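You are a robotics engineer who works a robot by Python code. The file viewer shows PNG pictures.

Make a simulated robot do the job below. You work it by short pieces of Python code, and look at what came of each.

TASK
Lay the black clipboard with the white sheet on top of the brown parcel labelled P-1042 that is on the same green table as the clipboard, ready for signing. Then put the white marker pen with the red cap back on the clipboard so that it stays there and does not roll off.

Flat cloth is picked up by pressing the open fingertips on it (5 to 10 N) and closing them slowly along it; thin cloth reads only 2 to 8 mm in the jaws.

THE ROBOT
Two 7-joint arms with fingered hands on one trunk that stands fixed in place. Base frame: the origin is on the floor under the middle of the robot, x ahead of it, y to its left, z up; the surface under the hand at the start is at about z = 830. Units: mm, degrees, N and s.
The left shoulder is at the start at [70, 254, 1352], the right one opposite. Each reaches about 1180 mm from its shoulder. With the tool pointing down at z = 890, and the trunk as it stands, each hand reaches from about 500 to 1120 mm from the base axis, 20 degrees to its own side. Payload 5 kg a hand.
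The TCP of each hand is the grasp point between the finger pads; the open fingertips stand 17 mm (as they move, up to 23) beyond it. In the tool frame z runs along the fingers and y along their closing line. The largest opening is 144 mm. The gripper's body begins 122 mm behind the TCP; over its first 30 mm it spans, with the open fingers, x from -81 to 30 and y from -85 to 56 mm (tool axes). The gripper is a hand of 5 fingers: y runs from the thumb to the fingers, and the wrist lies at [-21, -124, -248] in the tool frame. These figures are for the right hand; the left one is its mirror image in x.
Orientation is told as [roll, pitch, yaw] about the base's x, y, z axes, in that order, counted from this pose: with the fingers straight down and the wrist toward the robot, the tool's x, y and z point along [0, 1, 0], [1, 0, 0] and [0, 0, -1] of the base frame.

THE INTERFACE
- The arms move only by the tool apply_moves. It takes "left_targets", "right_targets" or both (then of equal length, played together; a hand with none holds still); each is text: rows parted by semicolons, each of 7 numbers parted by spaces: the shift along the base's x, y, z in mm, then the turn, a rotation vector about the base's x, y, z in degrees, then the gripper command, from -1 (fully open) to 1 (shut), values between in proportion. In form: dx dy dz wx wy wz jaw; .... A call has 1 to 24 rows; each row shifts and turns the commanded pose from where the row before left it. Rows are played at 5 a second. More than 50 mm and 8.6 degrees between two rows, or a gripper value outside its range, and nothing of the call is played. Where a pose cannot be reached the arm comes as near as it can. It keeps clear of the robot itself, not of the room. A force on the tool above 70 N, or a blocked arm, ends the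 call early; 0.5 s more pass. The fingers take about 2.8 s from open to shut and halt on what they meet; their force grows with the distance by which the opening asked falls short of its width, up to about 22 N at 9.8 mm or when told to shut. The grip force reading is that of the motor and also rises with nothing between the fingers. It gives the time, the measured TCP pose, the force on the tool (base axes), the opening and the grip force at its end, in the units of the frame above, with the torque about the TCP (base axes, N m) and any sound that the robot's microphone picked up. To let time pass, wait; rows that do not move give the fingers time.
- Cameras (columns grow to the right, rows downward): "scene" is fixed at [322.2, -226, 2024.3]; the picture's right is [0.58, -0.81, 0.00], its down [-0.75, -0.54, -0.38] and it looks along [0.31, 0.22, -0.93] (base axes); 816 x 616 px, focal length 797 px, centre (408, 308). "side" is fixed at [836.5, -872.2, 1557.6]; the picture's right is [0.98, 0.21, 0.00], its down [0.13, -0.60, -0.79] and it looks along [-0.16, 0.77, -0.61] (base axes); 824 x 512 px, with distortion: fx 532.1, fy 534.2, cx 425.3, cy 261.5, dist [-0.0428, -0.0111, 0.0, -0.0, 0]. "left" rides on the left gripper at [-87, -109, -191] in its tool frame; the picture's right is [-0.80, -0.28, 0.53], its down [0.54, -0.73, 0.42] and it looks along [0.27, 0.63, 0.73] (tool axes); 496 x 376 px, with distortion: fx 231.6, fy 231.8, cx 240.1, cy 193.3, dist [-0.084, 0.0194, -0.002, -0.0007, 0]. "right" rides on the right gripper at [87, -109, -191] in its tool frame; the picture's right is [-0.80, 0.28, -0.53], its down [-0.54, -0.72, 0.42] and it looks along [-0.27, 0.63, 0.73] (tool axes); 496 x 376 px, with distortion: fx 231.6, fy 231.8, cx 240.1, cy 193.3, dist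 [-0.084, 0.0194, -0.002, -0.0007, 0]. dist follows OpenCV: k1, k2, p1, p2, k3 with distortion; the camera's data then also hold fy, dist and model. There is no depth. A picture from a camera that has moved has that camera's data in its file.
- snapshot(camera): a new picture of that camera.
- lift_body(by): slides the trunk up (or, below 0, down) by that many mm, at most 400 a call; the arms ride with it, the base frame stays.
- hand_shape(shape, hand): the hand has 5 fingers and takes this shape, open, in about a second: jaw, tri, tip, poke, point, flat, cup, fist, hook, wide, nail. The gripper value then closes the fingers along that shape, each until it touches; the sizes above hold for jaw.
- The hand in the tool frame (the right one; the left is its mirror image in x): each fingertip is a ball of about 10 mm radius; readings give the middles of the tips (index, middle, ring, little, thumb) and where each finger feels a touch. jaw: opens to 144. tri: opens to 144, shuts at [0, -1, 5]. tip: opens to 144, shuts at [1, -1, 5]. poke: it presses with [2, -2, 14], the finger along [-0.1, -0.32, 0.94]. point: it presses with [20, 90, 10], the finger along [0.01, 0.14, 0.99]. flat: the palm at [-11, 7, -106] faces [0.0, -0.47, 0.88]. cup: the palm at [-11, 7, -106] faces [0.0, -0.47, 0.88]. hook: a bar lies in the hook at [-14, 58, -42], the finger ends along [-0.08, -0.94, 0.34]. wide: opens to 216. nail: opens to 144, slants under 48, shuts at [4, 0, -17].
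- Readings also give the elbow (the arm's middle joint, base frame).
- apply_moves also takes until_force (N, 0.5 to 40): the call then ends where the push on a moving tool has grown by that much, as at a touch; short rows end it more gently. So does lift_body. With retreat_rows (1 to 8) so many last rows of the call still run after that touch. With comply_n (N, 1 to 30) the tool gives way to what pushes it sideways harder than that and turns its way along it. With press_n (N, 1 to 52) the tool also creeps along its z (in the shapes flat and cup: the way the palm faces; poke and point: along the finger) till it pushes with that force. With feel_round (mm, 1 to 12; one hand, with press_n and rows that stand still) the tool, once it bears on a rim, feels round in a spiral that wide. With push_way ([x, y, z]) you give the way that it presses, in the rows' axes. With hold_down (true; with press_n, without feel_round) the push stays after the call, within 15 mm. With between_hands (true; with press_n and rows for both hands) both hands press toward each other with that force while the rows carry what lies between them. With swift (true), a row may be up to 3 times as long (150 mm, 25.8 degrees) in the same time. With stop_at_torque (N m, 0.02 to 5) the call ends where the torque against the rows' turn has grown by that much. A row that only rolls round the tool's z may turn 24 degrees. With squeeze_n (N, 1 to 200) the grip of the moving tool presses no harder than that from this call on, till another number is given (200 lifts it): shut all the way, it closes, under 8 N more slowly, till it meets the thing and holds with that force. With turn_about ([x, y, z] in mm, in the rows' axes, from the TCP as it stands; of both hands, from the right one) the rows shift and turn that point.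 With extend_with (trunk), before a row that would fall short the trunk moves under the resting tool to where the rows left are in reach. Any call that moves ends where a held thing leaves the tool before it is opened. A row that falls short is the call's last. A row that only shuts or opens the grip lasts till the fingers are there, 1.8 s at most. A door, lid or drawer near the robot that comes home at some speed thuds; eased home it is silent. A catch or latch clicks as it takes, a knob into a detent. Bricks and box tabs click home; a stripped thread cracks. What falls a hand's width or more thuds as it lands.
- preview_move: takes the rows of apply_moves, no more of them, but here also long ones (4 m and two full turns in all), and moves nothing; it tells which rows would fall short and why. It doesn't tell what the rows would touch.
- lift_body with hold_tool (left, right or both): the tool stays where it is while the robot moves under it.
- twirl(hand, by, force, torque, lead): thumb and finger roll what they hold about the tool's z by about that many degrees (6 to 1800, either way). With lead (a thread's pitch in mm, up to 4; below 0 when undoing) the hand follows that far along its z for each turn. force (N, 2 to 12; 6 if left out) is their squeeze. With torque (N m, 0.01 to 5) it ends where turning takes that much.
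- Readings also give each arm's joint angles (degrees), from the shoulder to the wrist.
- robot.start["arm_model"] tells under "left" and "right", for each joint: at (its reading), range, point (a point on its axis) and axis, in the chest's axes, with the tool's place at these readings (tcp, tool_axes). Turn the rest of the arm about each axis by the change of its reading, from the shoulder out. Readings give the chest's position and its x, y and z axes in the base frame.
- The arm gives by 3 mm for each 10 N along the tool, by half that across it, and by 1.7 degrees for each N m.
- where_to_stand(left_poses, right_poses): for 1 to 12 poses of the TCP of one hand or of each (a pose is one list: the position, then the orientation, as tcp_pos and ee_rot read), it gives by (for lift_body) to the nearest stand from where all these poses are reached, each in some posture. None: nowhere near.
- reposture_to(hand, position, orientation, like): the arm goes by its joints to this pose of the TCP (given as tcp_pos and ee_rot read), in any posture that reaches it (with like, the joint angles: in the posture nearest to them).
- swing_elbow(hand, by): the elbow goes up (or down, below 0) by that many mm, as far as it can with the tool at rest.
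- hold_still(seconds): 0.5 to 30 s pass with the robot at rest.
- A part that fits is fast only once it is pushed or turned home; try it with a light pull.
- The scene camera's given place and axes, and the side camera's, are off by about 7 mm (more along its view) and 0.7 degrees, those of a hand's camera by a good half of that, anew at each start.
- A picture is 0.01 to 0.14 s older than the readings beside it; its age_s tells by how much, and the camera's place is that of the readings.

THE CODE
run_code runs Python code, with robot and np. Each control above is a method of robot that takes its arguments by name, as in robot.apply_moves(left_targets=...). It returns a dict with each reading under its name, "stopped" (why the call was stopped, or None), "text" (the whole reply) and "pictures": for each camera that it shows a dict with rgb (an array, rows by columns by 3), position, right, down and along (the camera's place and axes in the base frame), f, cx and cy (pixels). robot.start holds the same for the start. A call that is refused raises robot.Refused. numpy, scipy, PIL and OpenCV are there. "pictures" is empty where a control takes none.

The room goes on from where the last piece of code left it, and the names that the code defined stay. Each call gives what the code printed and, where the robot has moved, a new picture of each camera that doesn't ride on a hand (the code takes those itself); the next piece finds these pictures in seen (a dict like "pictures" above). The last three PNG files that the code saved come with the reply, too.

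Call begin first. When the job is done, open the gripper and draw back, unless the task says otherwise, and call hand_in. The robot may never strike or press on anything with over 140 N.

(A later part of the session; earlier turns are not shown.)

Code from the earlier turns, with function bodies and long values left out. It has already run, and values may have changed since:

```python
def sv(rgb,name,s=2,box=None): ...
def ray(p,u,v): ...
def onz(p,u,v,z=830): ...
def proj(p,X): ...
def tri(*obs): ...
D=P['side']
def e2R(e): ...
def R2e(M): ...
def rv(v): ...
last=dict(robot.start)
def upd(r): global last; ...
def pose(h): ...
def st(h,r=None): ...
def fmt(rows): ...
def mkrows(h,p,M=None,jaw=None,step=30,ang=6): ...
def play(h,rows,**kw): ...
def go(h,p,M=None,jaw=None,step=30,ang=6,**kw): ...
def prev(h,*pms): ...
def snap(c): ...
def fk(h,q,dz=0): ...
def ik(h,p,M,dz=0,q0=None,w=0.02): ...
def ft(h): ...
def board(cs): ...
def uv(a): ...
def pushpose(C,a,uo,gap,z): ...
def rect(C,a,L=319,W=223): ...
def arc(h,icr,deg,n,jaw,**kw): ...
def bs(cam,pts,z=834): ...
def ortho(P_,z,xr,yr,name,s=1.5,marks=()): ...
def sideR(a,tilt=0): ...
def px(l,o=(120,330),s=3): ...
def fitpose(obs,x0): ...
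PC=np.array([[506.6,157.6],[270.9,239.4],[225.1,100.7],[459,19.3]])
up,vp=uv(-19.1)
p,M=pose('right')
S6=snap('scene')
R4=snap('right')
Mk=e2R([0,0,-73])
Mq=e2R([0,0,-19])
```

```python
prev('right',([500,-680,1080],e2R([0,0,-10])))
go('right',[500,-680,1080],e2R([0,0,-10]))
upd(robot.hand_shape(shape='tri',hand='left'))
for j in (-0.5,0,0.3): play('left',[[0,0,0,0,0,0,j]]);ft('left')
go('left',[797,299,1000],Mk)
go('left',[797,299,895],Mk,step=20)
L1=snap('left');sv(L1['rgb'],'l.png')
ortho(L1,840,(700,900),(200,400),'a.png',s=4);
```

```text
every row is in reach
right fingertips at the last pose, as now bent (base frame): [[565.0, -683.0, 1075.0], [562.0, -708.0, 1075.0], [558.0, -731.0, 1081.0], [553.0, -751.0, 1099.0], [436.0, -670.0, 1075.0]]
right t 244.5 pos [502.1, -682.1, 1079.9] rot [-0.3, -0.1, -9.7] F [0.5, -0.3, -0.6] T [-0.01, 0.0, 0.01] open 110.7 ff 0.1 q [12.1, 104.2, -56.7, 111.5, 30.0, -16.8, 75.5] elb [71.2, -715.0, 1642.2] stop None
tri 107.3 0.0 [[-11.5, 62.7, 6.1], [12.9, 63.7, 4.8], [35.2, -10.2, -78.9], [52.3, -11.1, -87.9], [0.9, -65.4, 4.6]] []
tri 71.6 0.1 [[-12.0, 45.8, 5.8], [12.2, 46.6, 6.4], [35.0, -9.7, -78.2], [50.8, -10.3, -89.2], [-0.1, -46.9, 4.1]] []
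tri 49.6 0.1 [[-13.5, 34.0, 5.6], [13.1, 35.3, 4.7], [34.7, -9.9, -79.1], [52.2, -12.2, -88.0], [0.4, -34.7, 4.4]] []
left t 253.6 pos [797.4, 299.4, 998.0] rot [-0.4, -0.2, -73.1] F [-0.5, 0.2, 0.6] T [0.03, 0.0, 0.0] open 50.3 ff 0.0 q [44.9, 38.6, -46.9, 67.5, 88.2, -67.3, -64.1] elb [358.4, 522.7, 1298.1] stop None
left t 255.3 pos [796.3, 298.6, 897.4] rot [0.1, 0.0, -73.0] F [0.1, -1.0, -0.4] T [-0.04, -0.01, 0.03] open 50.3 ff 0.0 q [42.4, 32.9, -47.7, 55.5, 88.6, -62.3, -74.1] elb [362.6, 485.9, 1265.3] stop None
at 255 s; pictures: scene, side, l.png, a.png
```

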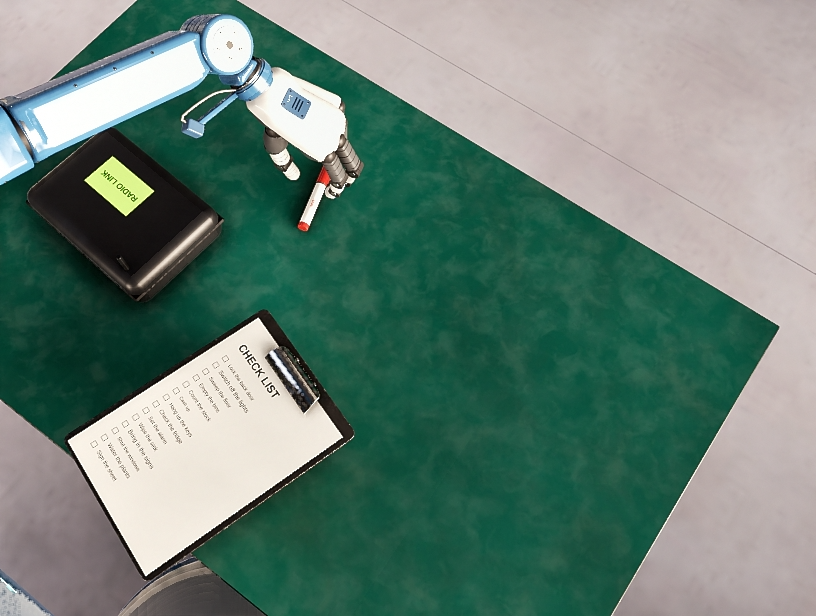

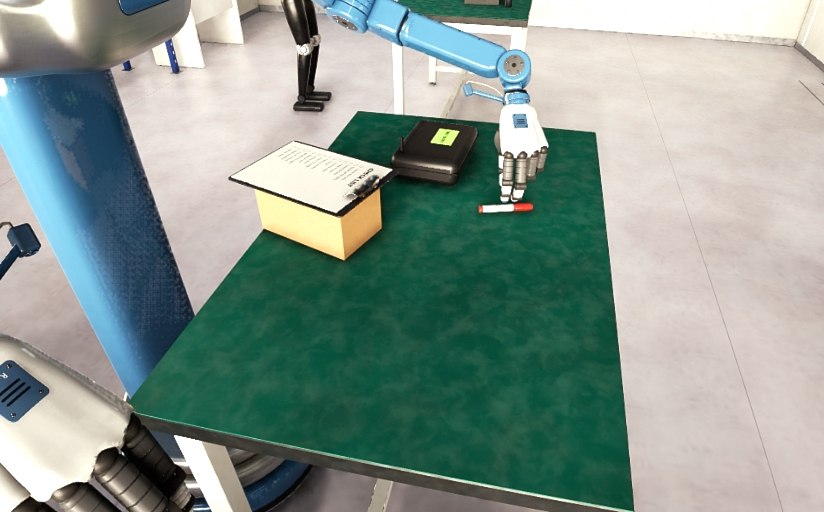

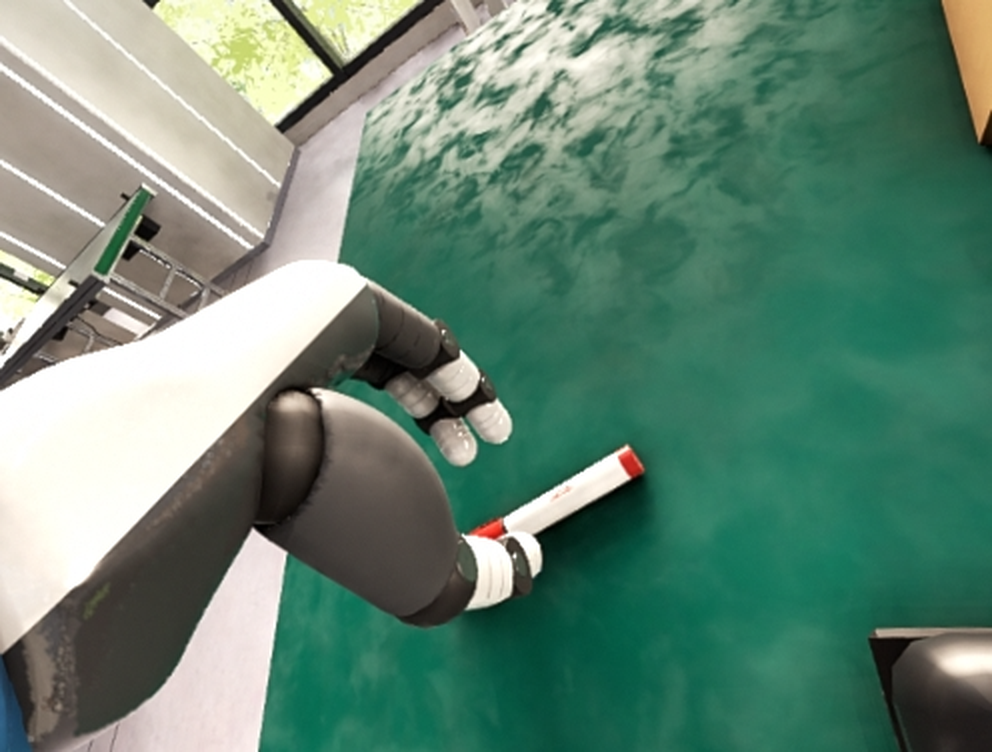

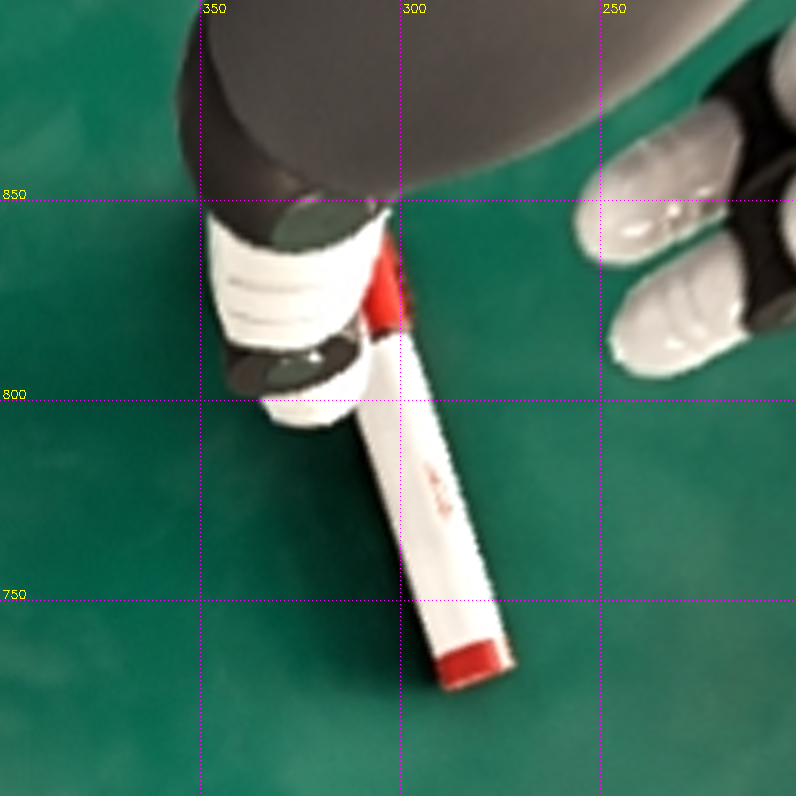

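```python
Mk=e2R([0,0,-72.5])
play('left',[[0,0,0,0,0,0,0.42]]);ft('left')
go('left',[796,300.3,862],Mk,step=10)
go('left',[796,300.3,840],Mk,step=1.5,until_force=2);ft('left')
play('left',[[0,0,0.8,0,0,0,0.42]]);st('left');ft('left')
L1=snap('left');sv(L1['rgb'],'a.png',4,(170,150,370,320))
for j in (0.6,0.7):
    play('left',[[0,0,0,0,0,0,j]],squeeze_n=6);ft('left')
play('left',[[0,0,0,0,0,0,1]]*2,squeeze_n=6);ft('left');st('left')
L1=snap('left');sv(L1['rgb'],'b.png',4,(170,150,370,320))
```

```text
tri 41.3 0.0 [[-11.8, 31.5, 5.0], [12.7, 30.2, 5.2], [35.1, -10.0, -79.3], [50.3, -10.9, -88.2], [0.0, -30.4, 4.9]] []
left t 257.5 pos [796.5, 300.5, 861.2] rot [0.2, 0.1, -72.5] F [-0.3, -1.0, 0.1] T [0.0, 0.0, -0.02] open 43.5 ff 0.1 q [41.8, 30.3, -47.1, 49.8, 88.6, -60.7, -78.4] elb [368.0, 468.9, 1253.7] stop None
STOP stopped in row 12 (left hand): the force on the tool changed by as much as was asked; the commanded pose now lies on the row's line, as far along as the tool got
left t 260.3 pos [794.9, 301.7, 847.3] rot [0.1, 0.2, -72.5] F [-0.5, -0.9, 1.4] T [0.01, 0.0, 0.01] open 43.5 ff 0.3 q [41.8, 29.0, -46.8, 47.0, 88.7, -60.4, -80.4] elb [366.6, 461.0, 1250.6] stop stopped in row 12 (left hand): the force on the tool changed by as much as was asked; the commanded pose now lies on the row's line, as far along as the tool got
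tri 43.5 0.3 [[-11.8, 31.5, 5.0], [13.3, 30.7, 4.5], [35.1, -10.0, -79.3], [50.3, -10.9, -88.2], [-0.3, -33.2, 3.9]] [('left_touch', [None, None, None, None, [-5.7, -38.2, 15.8]])]
left t 260.9 pos [795.4, 303.2, 847.9] rot [0.1, 0.2, -72.5] F [-0.1, -0.7, -0.4] T [-0.02, -0.01, -0.01] open 43.4 ff 0.1 q [41.7, 29.2, -46.8, 47.4, 88.7, -60.4, -80.2] elb [366.9, 457.9, 1249.4] stop None
tri 43.4 0.1 [[-11.8, 31.5, 5.0], [13.3, 30.7, 4.5], [35.1, -10.0, -79.3], [50.3, -10.9, -88.2], [-0.3, -33.2, 3.9]] []
tri 31.2 0.1 [[-12.5, 25.8, 4.4], [12.3, 24.3, 6.1], [35.0, -9.7, -79.0], [52.2, -11.4, -87.0], [-0.3, -25.8, 4.2]] []
tri 21.3 0.0 [[-12.8, 21.3, 5.3], [13.1, 21.1, 5.7], [35.0, -9.7, -79.0], [52.2, -11.4, -87.0], [-0.5, -22.0, 3.8]] []
tri 0.0 6.2 [[-12.3, 6.9, 6.7], [12.2, 6.1, 5.3], [35.1, -9.8, -82.4], [51.3, -11.2, -92.2], [0.0, -6.0, 4.1]] []
left t 265.5 pos [795.3, 300.9, 848.1] rot [0.1, 0.1, -72.5] F [0.1, -1.0, 0.0] T [0.01, 0.01, 0.01] open 0.0 ff 6.2 q [41.7, 29.2, -46.7, 47.4, 88.7, -60.4, -80.1] elb [367.3, 457.1, 1253.4] stop None
at 266 s; pictures: scene, side, a.png, b.png
```

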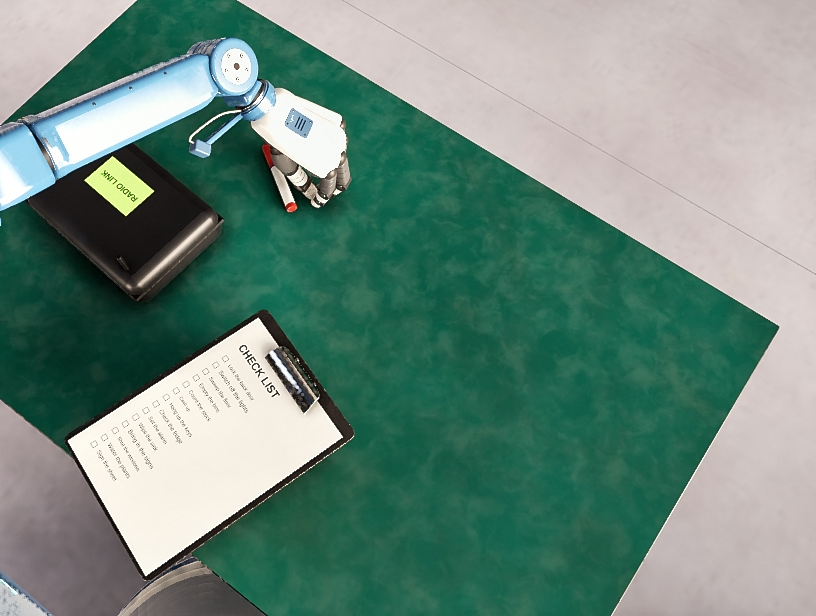

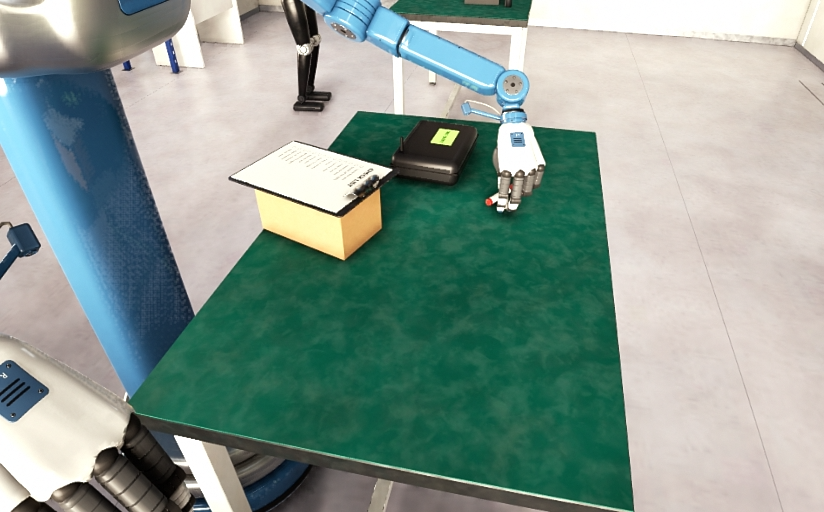

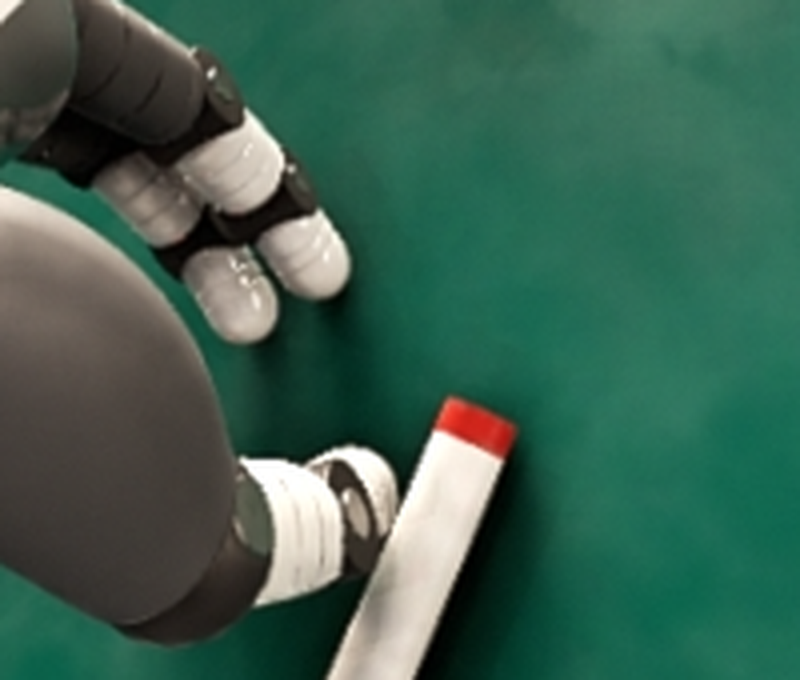

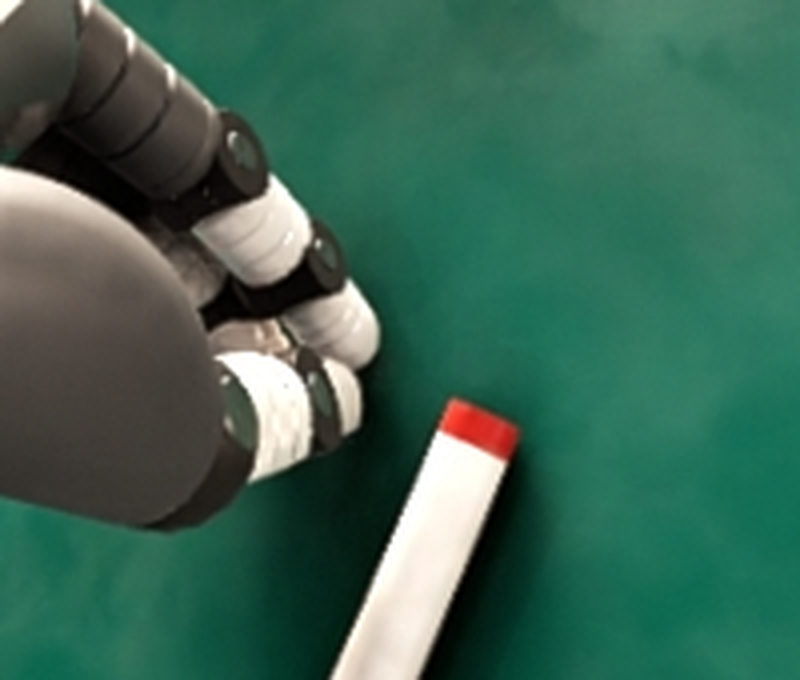

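```python
print(last['text'][-300:])
play('left',[[0,0,8,0,0,0,1]]*8);st('left')
play('left',[[0,0,0,0,0,0,0.3]]);ft('left')
p,M=pose('left')
go('left',[800,400,990],e2R([0,0,-50]))
S7=snap('scene');D7=snap('side');L1=snap('left')
sv(L1['rgb'],'l.png')
ortho(L1,840,(680,920),(250,490),'a.png',s=3);ortho(S7,840,(680,920),(250,490),'b.png',s=3);
```

```text
, 104.7, -56.8, 111.9, 30.1, -16.8, 75.6]
right_elbow: [70.7, -714.6, 1642.1]
left joints allow a turn about the tool's z of: [20.0, -190.0]
trunk travel left (down, up): [-647.0, 293.0]
chest position: [6.7, -2.0, 1550.2]
chest axes: [[1.0, 0.0, -0.0045], [0.0, 1.0, 0.0016], [0.0045, -0.0016, 1.0]]
left t 269.8 pos [793.1, 301.1, 912.6] rot [0.1, 0.2, -72.5] F [-0.4, 0.2, 0.0] T [0.0, 0.03, -0.02] open 0.0 ff 6.0 q [41.8, 33.9, -46.3, 58.5, 86.9, -63.1, -71.5] elb [357.8, 493.7, 1266.5] stop None
tri 48.8 0.1 [[-12.6, 35.2, 5.8], [13.0, 34.9, 6.3], [35.6, -10.1, -79.3], [51.7, -11.8, -88.0], [0.1, -36.3, 3.7]] []
left t 272.8 pos [799.8, 399.8, 990.3] rot [-0.2, -0.3, -49.8] F [1.3, -0.2, -0.4] T [-0.05, -0.01, 0.0] open 48.8 ff 0.0 q [39.0, 45.8, -42.4, 71.0, 83.3, -56.4, -46.7] elb [305.2, 573.3, 1300.3] stop None
at 273 s; pictures: scene, side, l.png, a.png, b.png
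```

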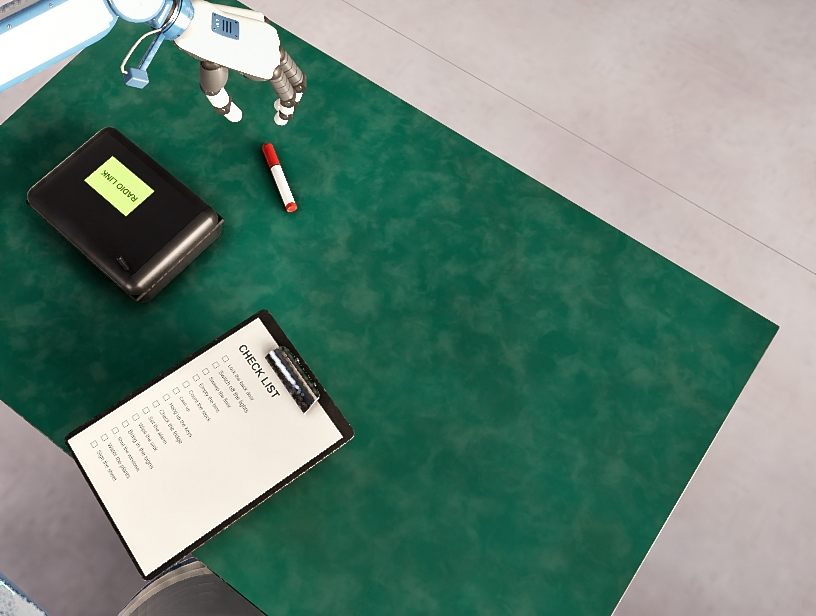

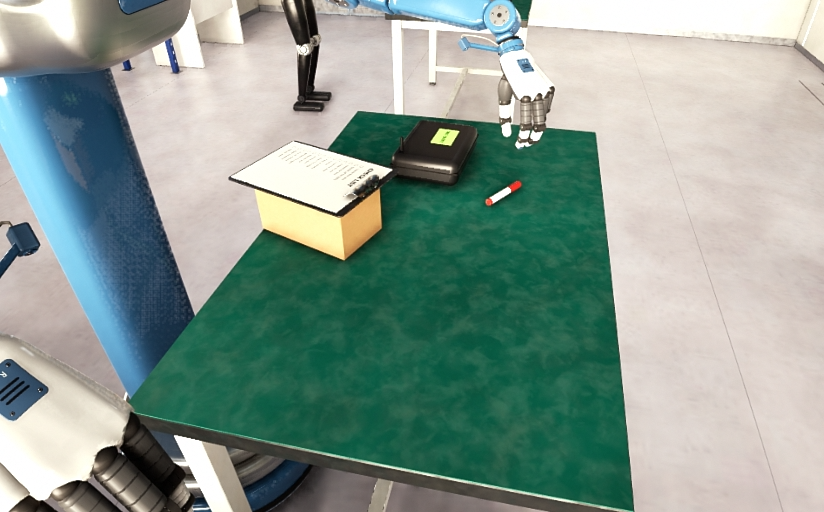

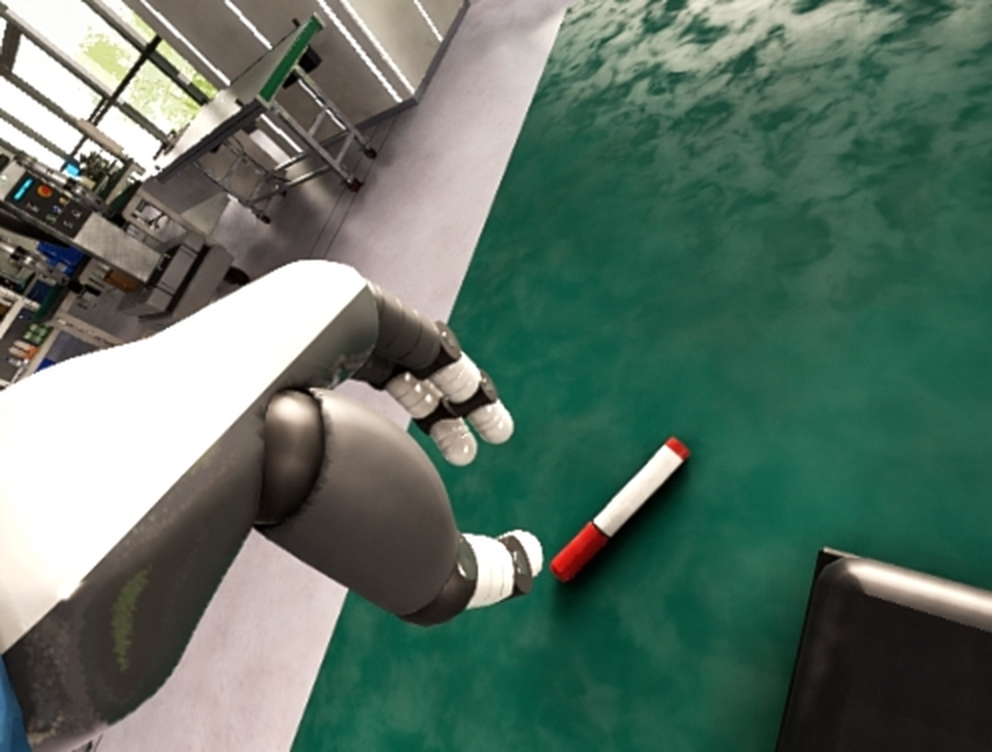

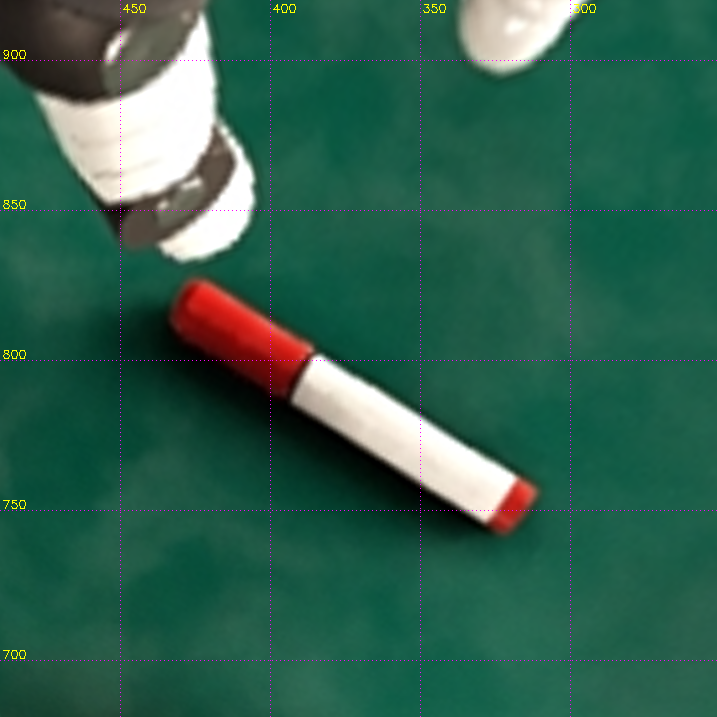

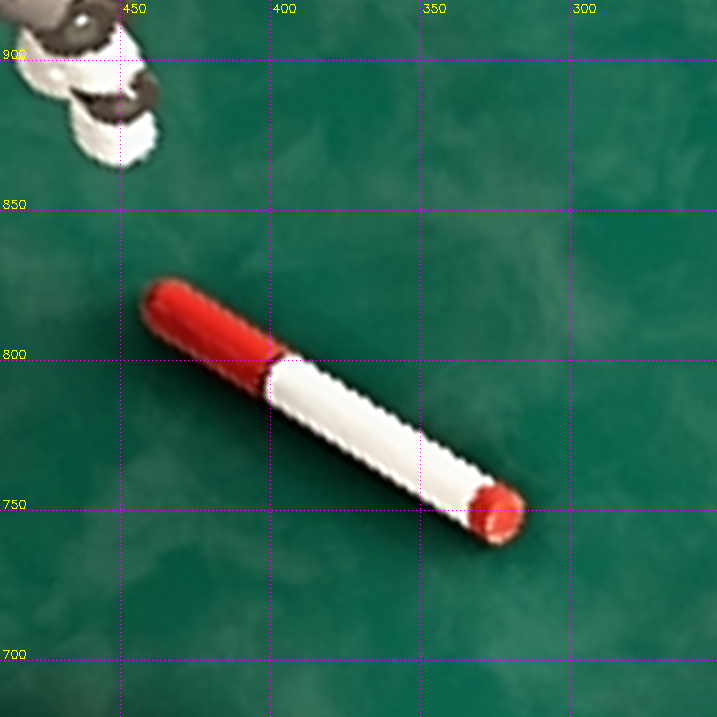

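```python
Mk=e2R([0,0,-32])
go('left',[784,373,950],Mk,step=20)
go('left',[784,373,875],Mk,step=10);ft('left')
upd(robot.hold_still(seconds=1))
L1=snap('left');sv(L1['rgb'],'l.png')
ortho(L1,840,(700,880),(280,460),'a.png',s=4,marks=[[last['left_tcp_pos'][:2]+k*uv(58)[0] for k in (-67,67)]]);
```

```text
left t 273.9 pos [786.2, 371.9, 950.6] rot [0.0, 0.4, -31.9] F [-0.1, -1.1, 1.1] T [-0.01, -0.03, 0.0] open 48.8 ff 0.0 q [33.9, 46.8, -45.2, 79.6, 65.7, -46.1, -16.0] elb [279.0, 578.9, 1284.0] stop None
left t 275.8 pos [783.3, 374.0, 876.2] rot [0.2, -0.2, -32.2] F [0.3, 0.2, -0.1] T [-0.04, 0.02, 0.04] open 48.8 ff 0.1 q [31.5, 42.5, -45.6, 71.0, 67.6, -40.2, -23.6] elb [280.0, 551.5, 1251.7] stop None
tri 48.8 0.1 [[-12.6, 35.2, 5.8], [13.0, 34.9, 6.3], [35.6, -10.1, -79.3], [51.6, -11.4, -88.5], [0.1, -36.3, 3.7]] []
at 277 s; pictures: scene, side, l.png, a.png
```

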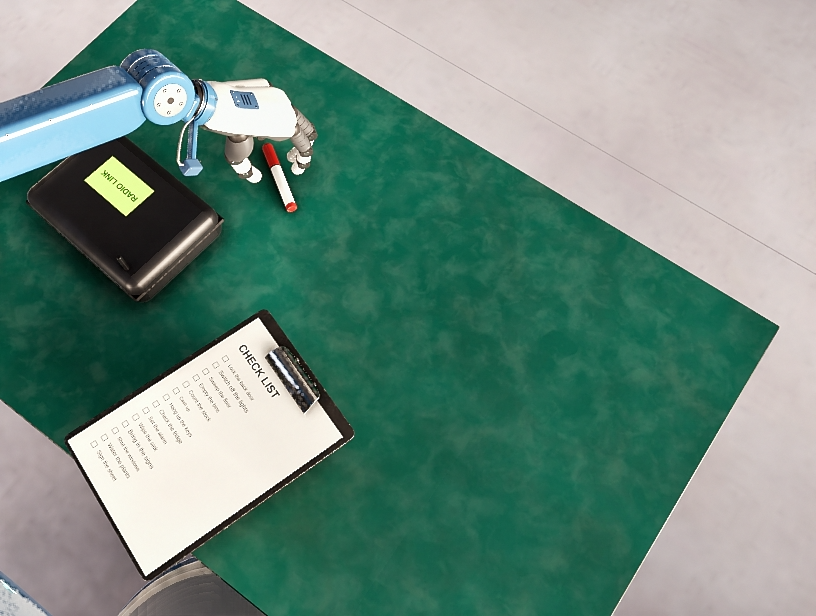

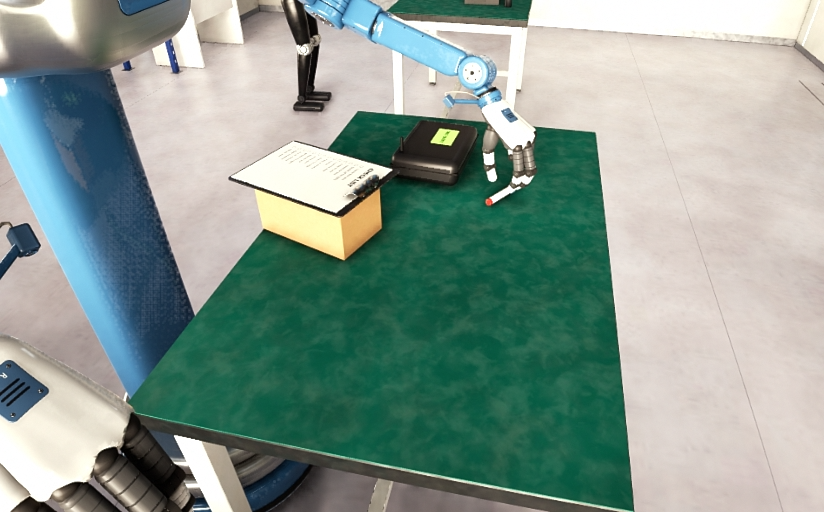

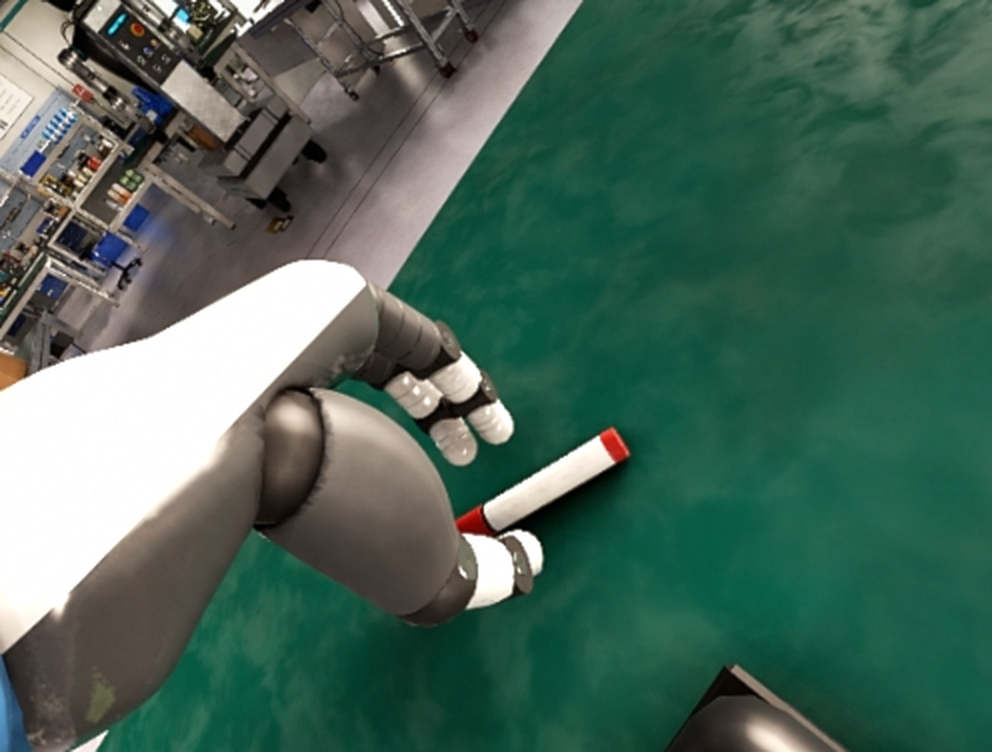

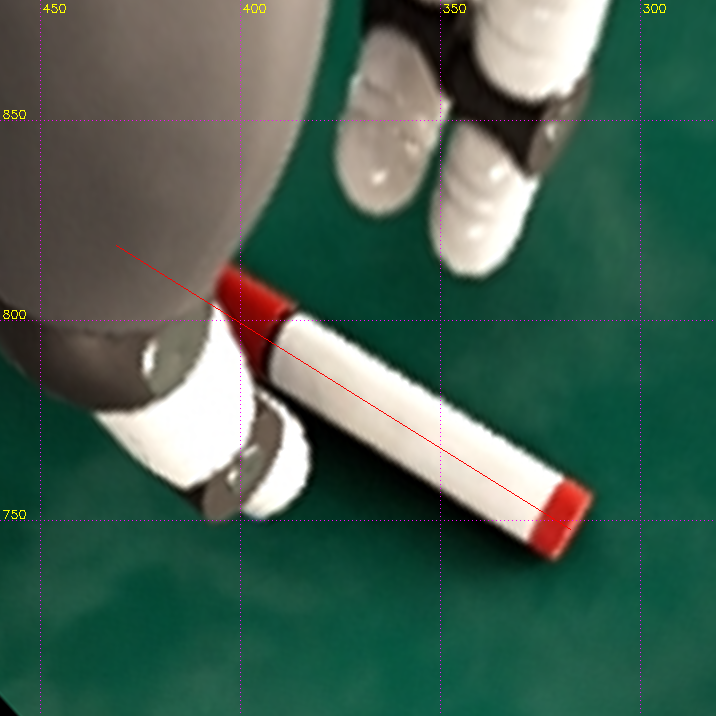

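```python
r=play('left',[[0,0,-3,0,0,0,0.3]]*7,until_force=2);st('left')
r=play('left',[[0,0,-1.2,0,0,0,0.3]]*12,until_force=2);st('left');ft('left')
play('left',[[0,0,0.6,0,0,0,0.3]]);st('left');ft('left')
L1=snap('left');sv(L1['rgb'],'a.png',4,(170,150,370,320))
```

```text
left t 278.5 pos [784.3, 373.5, 853.2] rot [0.3, -0.2, -32.1] F [0.8, -1.1, 0.1] T [0.02, -0.01, 0.02] open 48.8 ff 0.1 q [31.3, 41.0, -45.7, 68.0, 68.6, -38.7, -26.3] elb [280.3, 542.5, 1247.5] stop None
STOP stopped in row 7 (left hand): the force on the tool changed by as much as was asked; the commanded pose now lies on the row's line, as far along as the tool got
left t 280.4 pos [784.8, 373.8, 848.6] rot [0.3, -0.1, -32.1] F [0.2, -0.2, -0.3] T [0.01, 0.01, 0.03] open 48.7 ff 0.0 q [31.2, 40.5, -45.7, 67.1, 68.8, -38.3, -27.0] elb [283.7, 539.3, 1240.0] stop stopped in row 7 (left hand): the force on the tool changed by as much as was asked; the commanded pose now lies on the row's line, as far along as the tool got
tri 48.7 0.0 [[-12.6, 35.2, 5.8], [13.0, 34.9, 6.3], [35.6, -10.1, -79.3], [51.6, -11.4, -88.5], [0.1, -36.3, 3.7]] [('left_touch', [None, None, None, None, [-6.2, -39.9, 17.2]])]
left t 280.8 pos [784.8, 373.8, 848.7] rot [0.3, -0.2, -32.1] F [0.7, -0.9, 0.2] T [0.0, 0.04, 0.0] open 48.7 ff 0.0 q [31.1, 40.5, -45.7, 67.1, 68.8, -38.3, -27.0] elb [283.7, 539.3, 1240.0] stop None
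tri 48.7 0.0 [[-12.6, 35.2, 5.8], [13.0, 34.9, 6.3], [35.6, -10.1, -79.3], [51.6, -11.4, -88.5], [0.1, -36.3, 3.7]] []
at 281 s; pictures: scene, side, a.png
```

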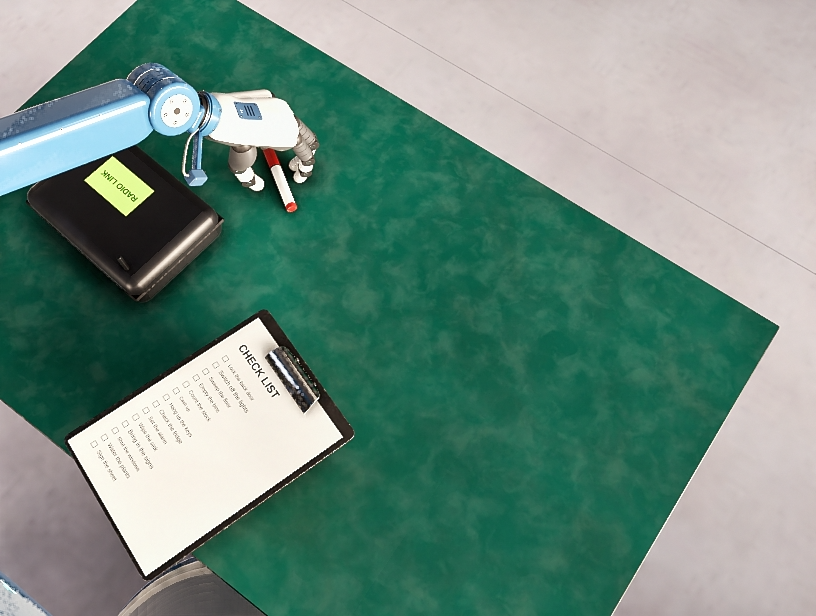

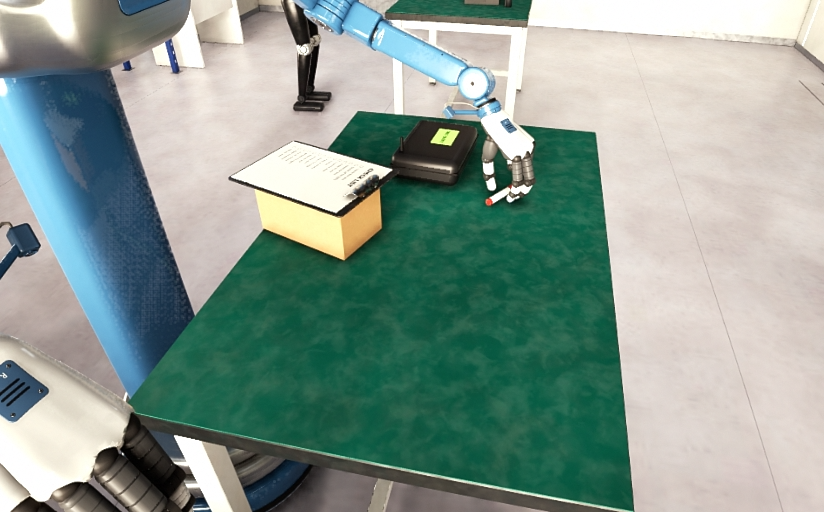

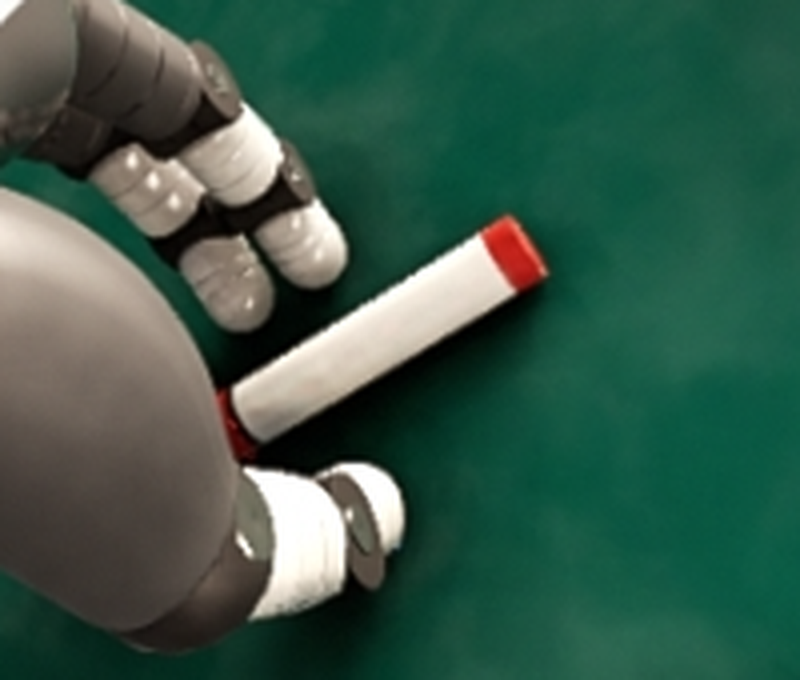

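```python
play('left',[[0,0,0,0,0,0,0.62]],squeeze_n=8);ft('left')
play('left',[[0,0,0,0,0,0,0.62]]*5,press_n=2.5);st('left');ft('left')
play('left',[[0,0,0,0,0,0,0.7]],squeeze_n=8);ft('left')
play('left',[[0,0,0,0,0,0,1]]*2,squeeze_n=8);st('left');ft('left')
L1=snap('left');sv(L1['rgb'],'a.png',4,(170,150,370,320))
```

```text
tri 24.7 0.0 [[-11.7, 23.2, 5.6], [12.8, 23.0, 5.0], [35.6, -10.1, -79.3], [51.6, -11.4, -88.5], [0.2, -23.9, 3.8]] [('left_touch', [None, None, None, None, [-5.1, -28.4, 18.8]])]
left t 283.3 pos [784.1, 374.5, 847.3] rot [0.3, -0.1, -32.1] F [0.8, -0.5, 2.0] T [0.03, 0.04, 0.02] open 27.7 ff 0.0 q [31.3, 40.3, -45.7, 66.9, 68.7, -38.4, -27.0] elb [285.1, 534.9, 1243.4] stop None
tri 27.7 0.0 [[-11.7, 23.2, 5.6], [13.0, 23.9, 6.7], [35.6, -10.1, -79.3], [51.6, -11.4, -88.5], [-0.3, -24.7, 4.1]] [('left_touch', [None, None, None, None, [-5.9, -29.5, 17.7]])]
tri 21.0 0.1 [[-11.1, 19.1, 5.8], [13.2, 20.3, 5.1], [35.3, -9.9, -79.7], [52.4, -11.5, -88.6], [0.6, -19.5, 3.9]] [('left_touch', [[-9.3, 21.7, 17.1], None, None, None, [-4.7, -23.1, 17.4]])]
left t 285.8 pos [783.2, 372.6, 847.6] rot [0.2, 0.0, -32.2] F [-2.1, 0.4, 4.4] T [0.0, 0.13, 0.01] open 12.6 ff 8.5 q [31.3, 40.3, -45.7, 66.8, 68.8, -38.5, -27.1] elb [286.4, 538.1, 1242.9] stop None
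tri 12.6 8.5 [[-11.5, 15.6, 6.3], [12.7, 15.2, 5.4], [34.6, -10.2, -86.7], [51.0, -10.0, -95.3], [-0.3, -18.1, 4.3]] [('left_touch', [[-12.7, 7.0, 7.0], [13.2, 7.5, 6.6], None, None, [-1.6, -13.7, 9.4]])]
at 286 s; pictures: scene, side, a.png
```

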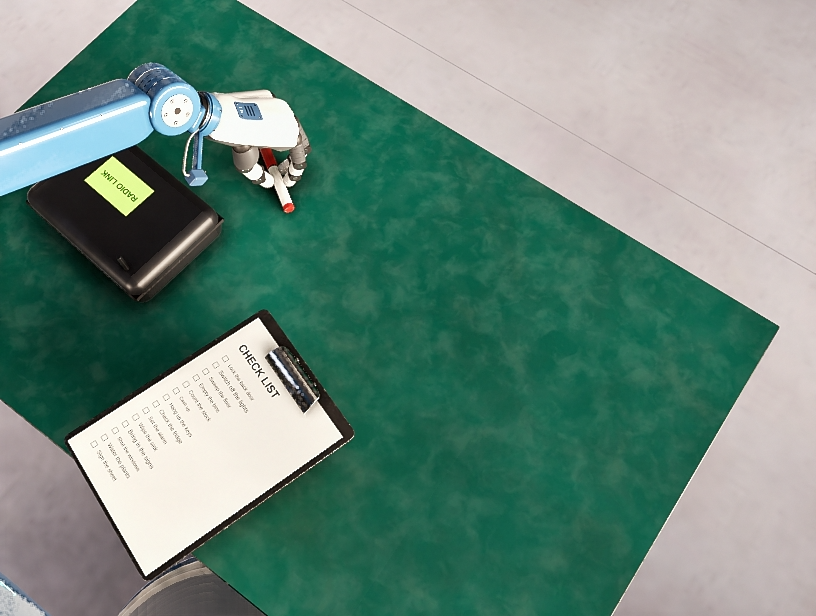

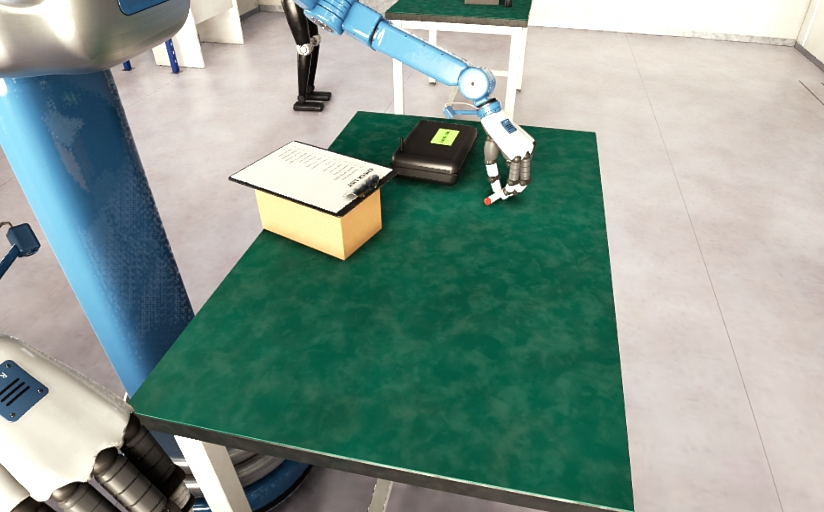

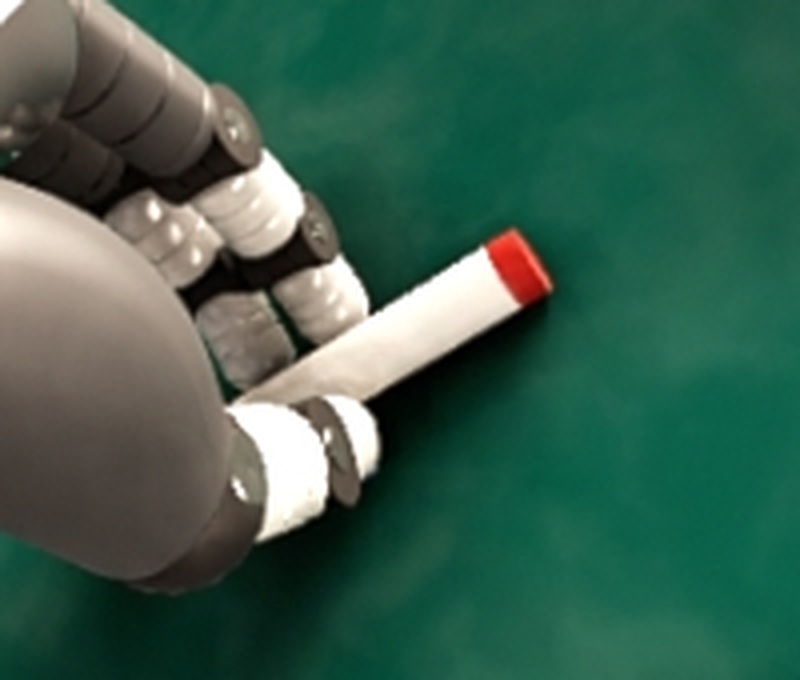

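```python
play('left',[[0,0,2.5,0,0,0,1]]*8);st('left');ft('left')
L2=snap('left');sv(L2['rgb'],'a.png',4,(170,150,370,320))
r=upd(robot.hold_still(seconds=4));print(r['left_mean force']);ft('left')
L3=snap('left');sv(L3['rgb'],'b.png',4,(170,150,370,320))
```

```text
left t 287.7 pos [783.9, 374.3, 867.3] rot [0.2, -0.2, -32.2] F [0.4, -1.0, -0.8] T [0.01, 0.03, 0.03] open 12.9 ff 8.4 q [31.3, 41.8, -45.4, 69.9, 67.7, -39.6, -24.7] elb [283.9, 546.1, 1246.1] stop None
tri 12.9 8.4 [[-12.3, 14.7, 4.8], [12.7, 15.2, 5.4], [35.1, -6.1, -92.6], [51.4, -7.6, -99.7], [-0.3, -18.1, 4.3]] [('left_touch', [[-12.1, 7.3, 6.2], [13.4, 6.5, 5.5], None, None, [-0.4, -9.0, 6.1]])]
[-0.01, 0.01, -0.15]
tri 12.9 7.6 [[-12.3, 14.7, 4.8], [12.7, 15.2, 5.4], [35.1, -6.1, -92.6], [51.4, -7.6, -99.7], [-0.3, -18.1, 4.3]] [('left_touch', [[-11.0, 6.2, 5.8], [13.1, 6.8, 5.8], None, None, [-0.2, -9.3, 5.5]])]
at 292 s; pictures: scene, side, a.png, b.png
```

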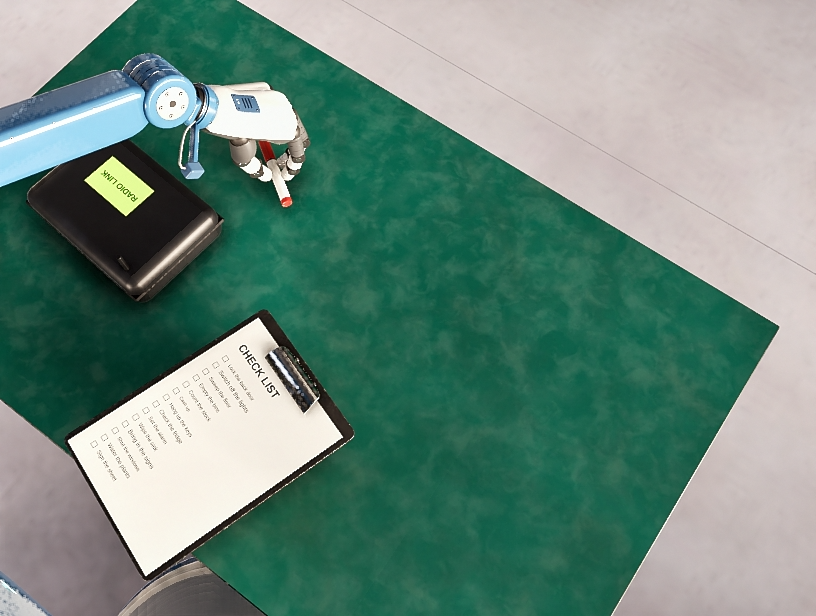

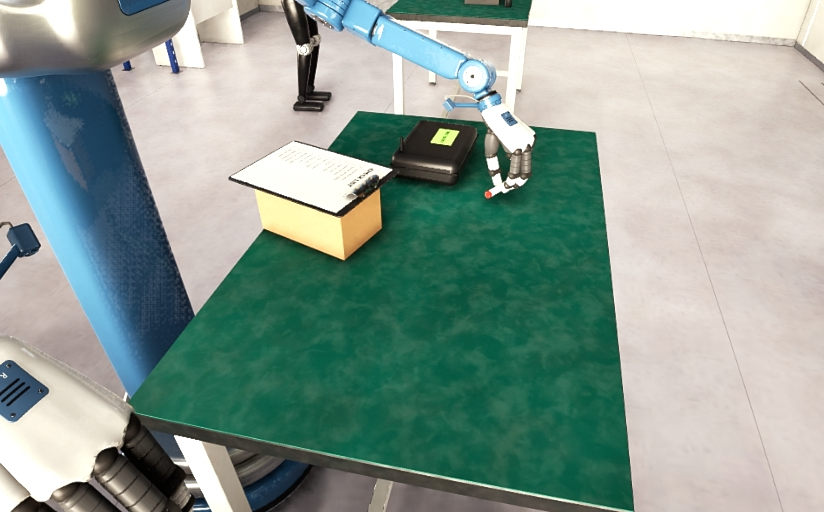

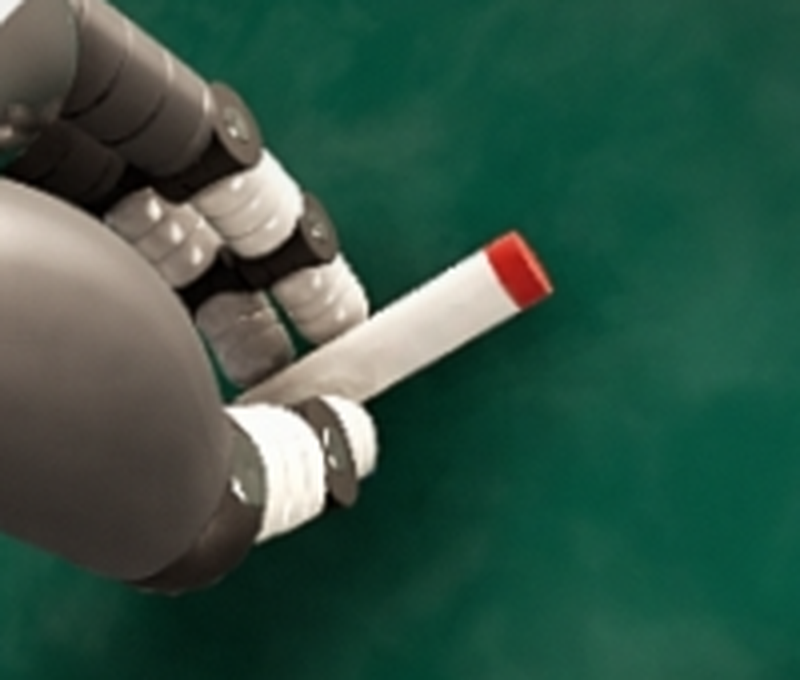

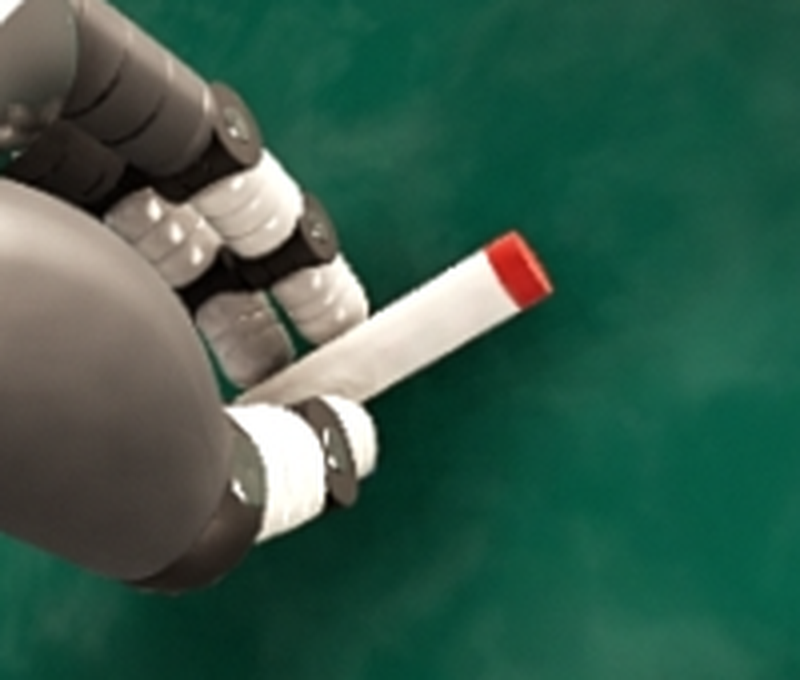

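```python
p,M=pose('left')
go('left',[760,350,980],M,step=15)
upd(robot.lift_body(by=70));st('left');ft('left')
Mq=e2R([0,0,-19]);Tq=np.array([368,128])+50*up
prev('left',([*Tq,1050],Mq),([*Tq,996],Mq),([*Tq,1090],Mq))
go('left',[*Tq,1050],Mq,step=16);ft('left')
go('left',[*Tq,1015],Mq,step=8);ft('left')
L3=snap('left');sv(L3['rgb'],'l.png')
```

```text
left t 293.8 pos [760.3, 349.1, 978.0] rot [0.3, -0.2, -32.2] F [0.0, 0.6, -0.6] T [0.01, 0.02, 0.01] open 11.2 ff 8.0 q [31.1, 49.2, -43.2, 88.4, 61.1, -48.1, -9.1] elb [261.9, 591.3, 1283.5] stop None
left t 295.2 pos [760.2, 349.8, 1048.2] rot [0.2, -0.2, -32.2] F [0.7, 0.3, 0.4] T [-0.03, -0.01, 0.0] open 11.5 ff 7.8 q [31.6, 49.5, -43.9, 88.5, 61.6, -48.0, -8.9] elb [259.1, 595.4, 1356.0] stop None
tri 11.5 7.8 [[-12.3, 14.7, 4.8], [13.2, 16.2, 4.6], [35.1, -6.1, -92.6], [51.4, -7.6, -99.7], [1.7, -17.9, 3.7]] [('left_touch', [[-12.0, 7.3, 5.7], [13.0, 7.7, 6.3], None, None, [-0.1, -9.3, 6.0]])]
every row is in reach
left fingertips at the last pose, as now bent (base frame): [[425.0, 95.0, 1086.0], [434.0, 119.0, 1086.0], [420.0, 147.0, 1184.0], [424.0, 164.0, 1191.0], [398.0, 118.0, 1087.0]]
left t 302.1 pos [414.2, 112.5, 1051.8] rot [-0.1, 0.0, -19.1] F [-0.7, 0.2, -1.2] T [0.0, 0.01, -0.03] open 12.0 ff 7.9 q [-2.6, 41.4, -46.9, 136.5, 0.4, -72.9, 43.2] elb [78.6, 544.9, 1251.2] stop None
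tri 12.0 7.9 [[-11.8, 15.0, 5.3], [13.2, 16.2, 4.6], [35.1, -6.1, -92.6], [51.4, -7.6, -99.7], [-0.5, -16.6, 3.9]] [('left_touch', [[-12.7, 6.4, 6.9], [12.6, 7.8, 6.3], None, None, [-0.5, -8.7, 5.9]])]
left t 303.5 pos [415.3, 110.8, 1014.0] rot [-0.1, 0.1, -19.1] F [-0.5, -0.7, 1.0] T [-0.03, -0.01, 0.0] open 12.0 ff 7.8 q [-3.6, 41.0, -48.1, 132.0, -1.6, -68.4, 43.9] elb [69.0, 539.9, 1250.0] stop None
tri 12.0 7.8 [[-11.8, 15.0, 5.3], [13.2, 16.2, 4.6], [35.1, -6.1, -92.6], [51.4, -7.6, -99.7], [-0.5, -16.6, 3.9]] [('left_touch', [[-12.6, 7.5, 6.6], [12.3, 7.6, 7.4], None, None, [-0.2, -10.1, 6.3]])]
at 304 s; pictures: scene, side, l.png
```

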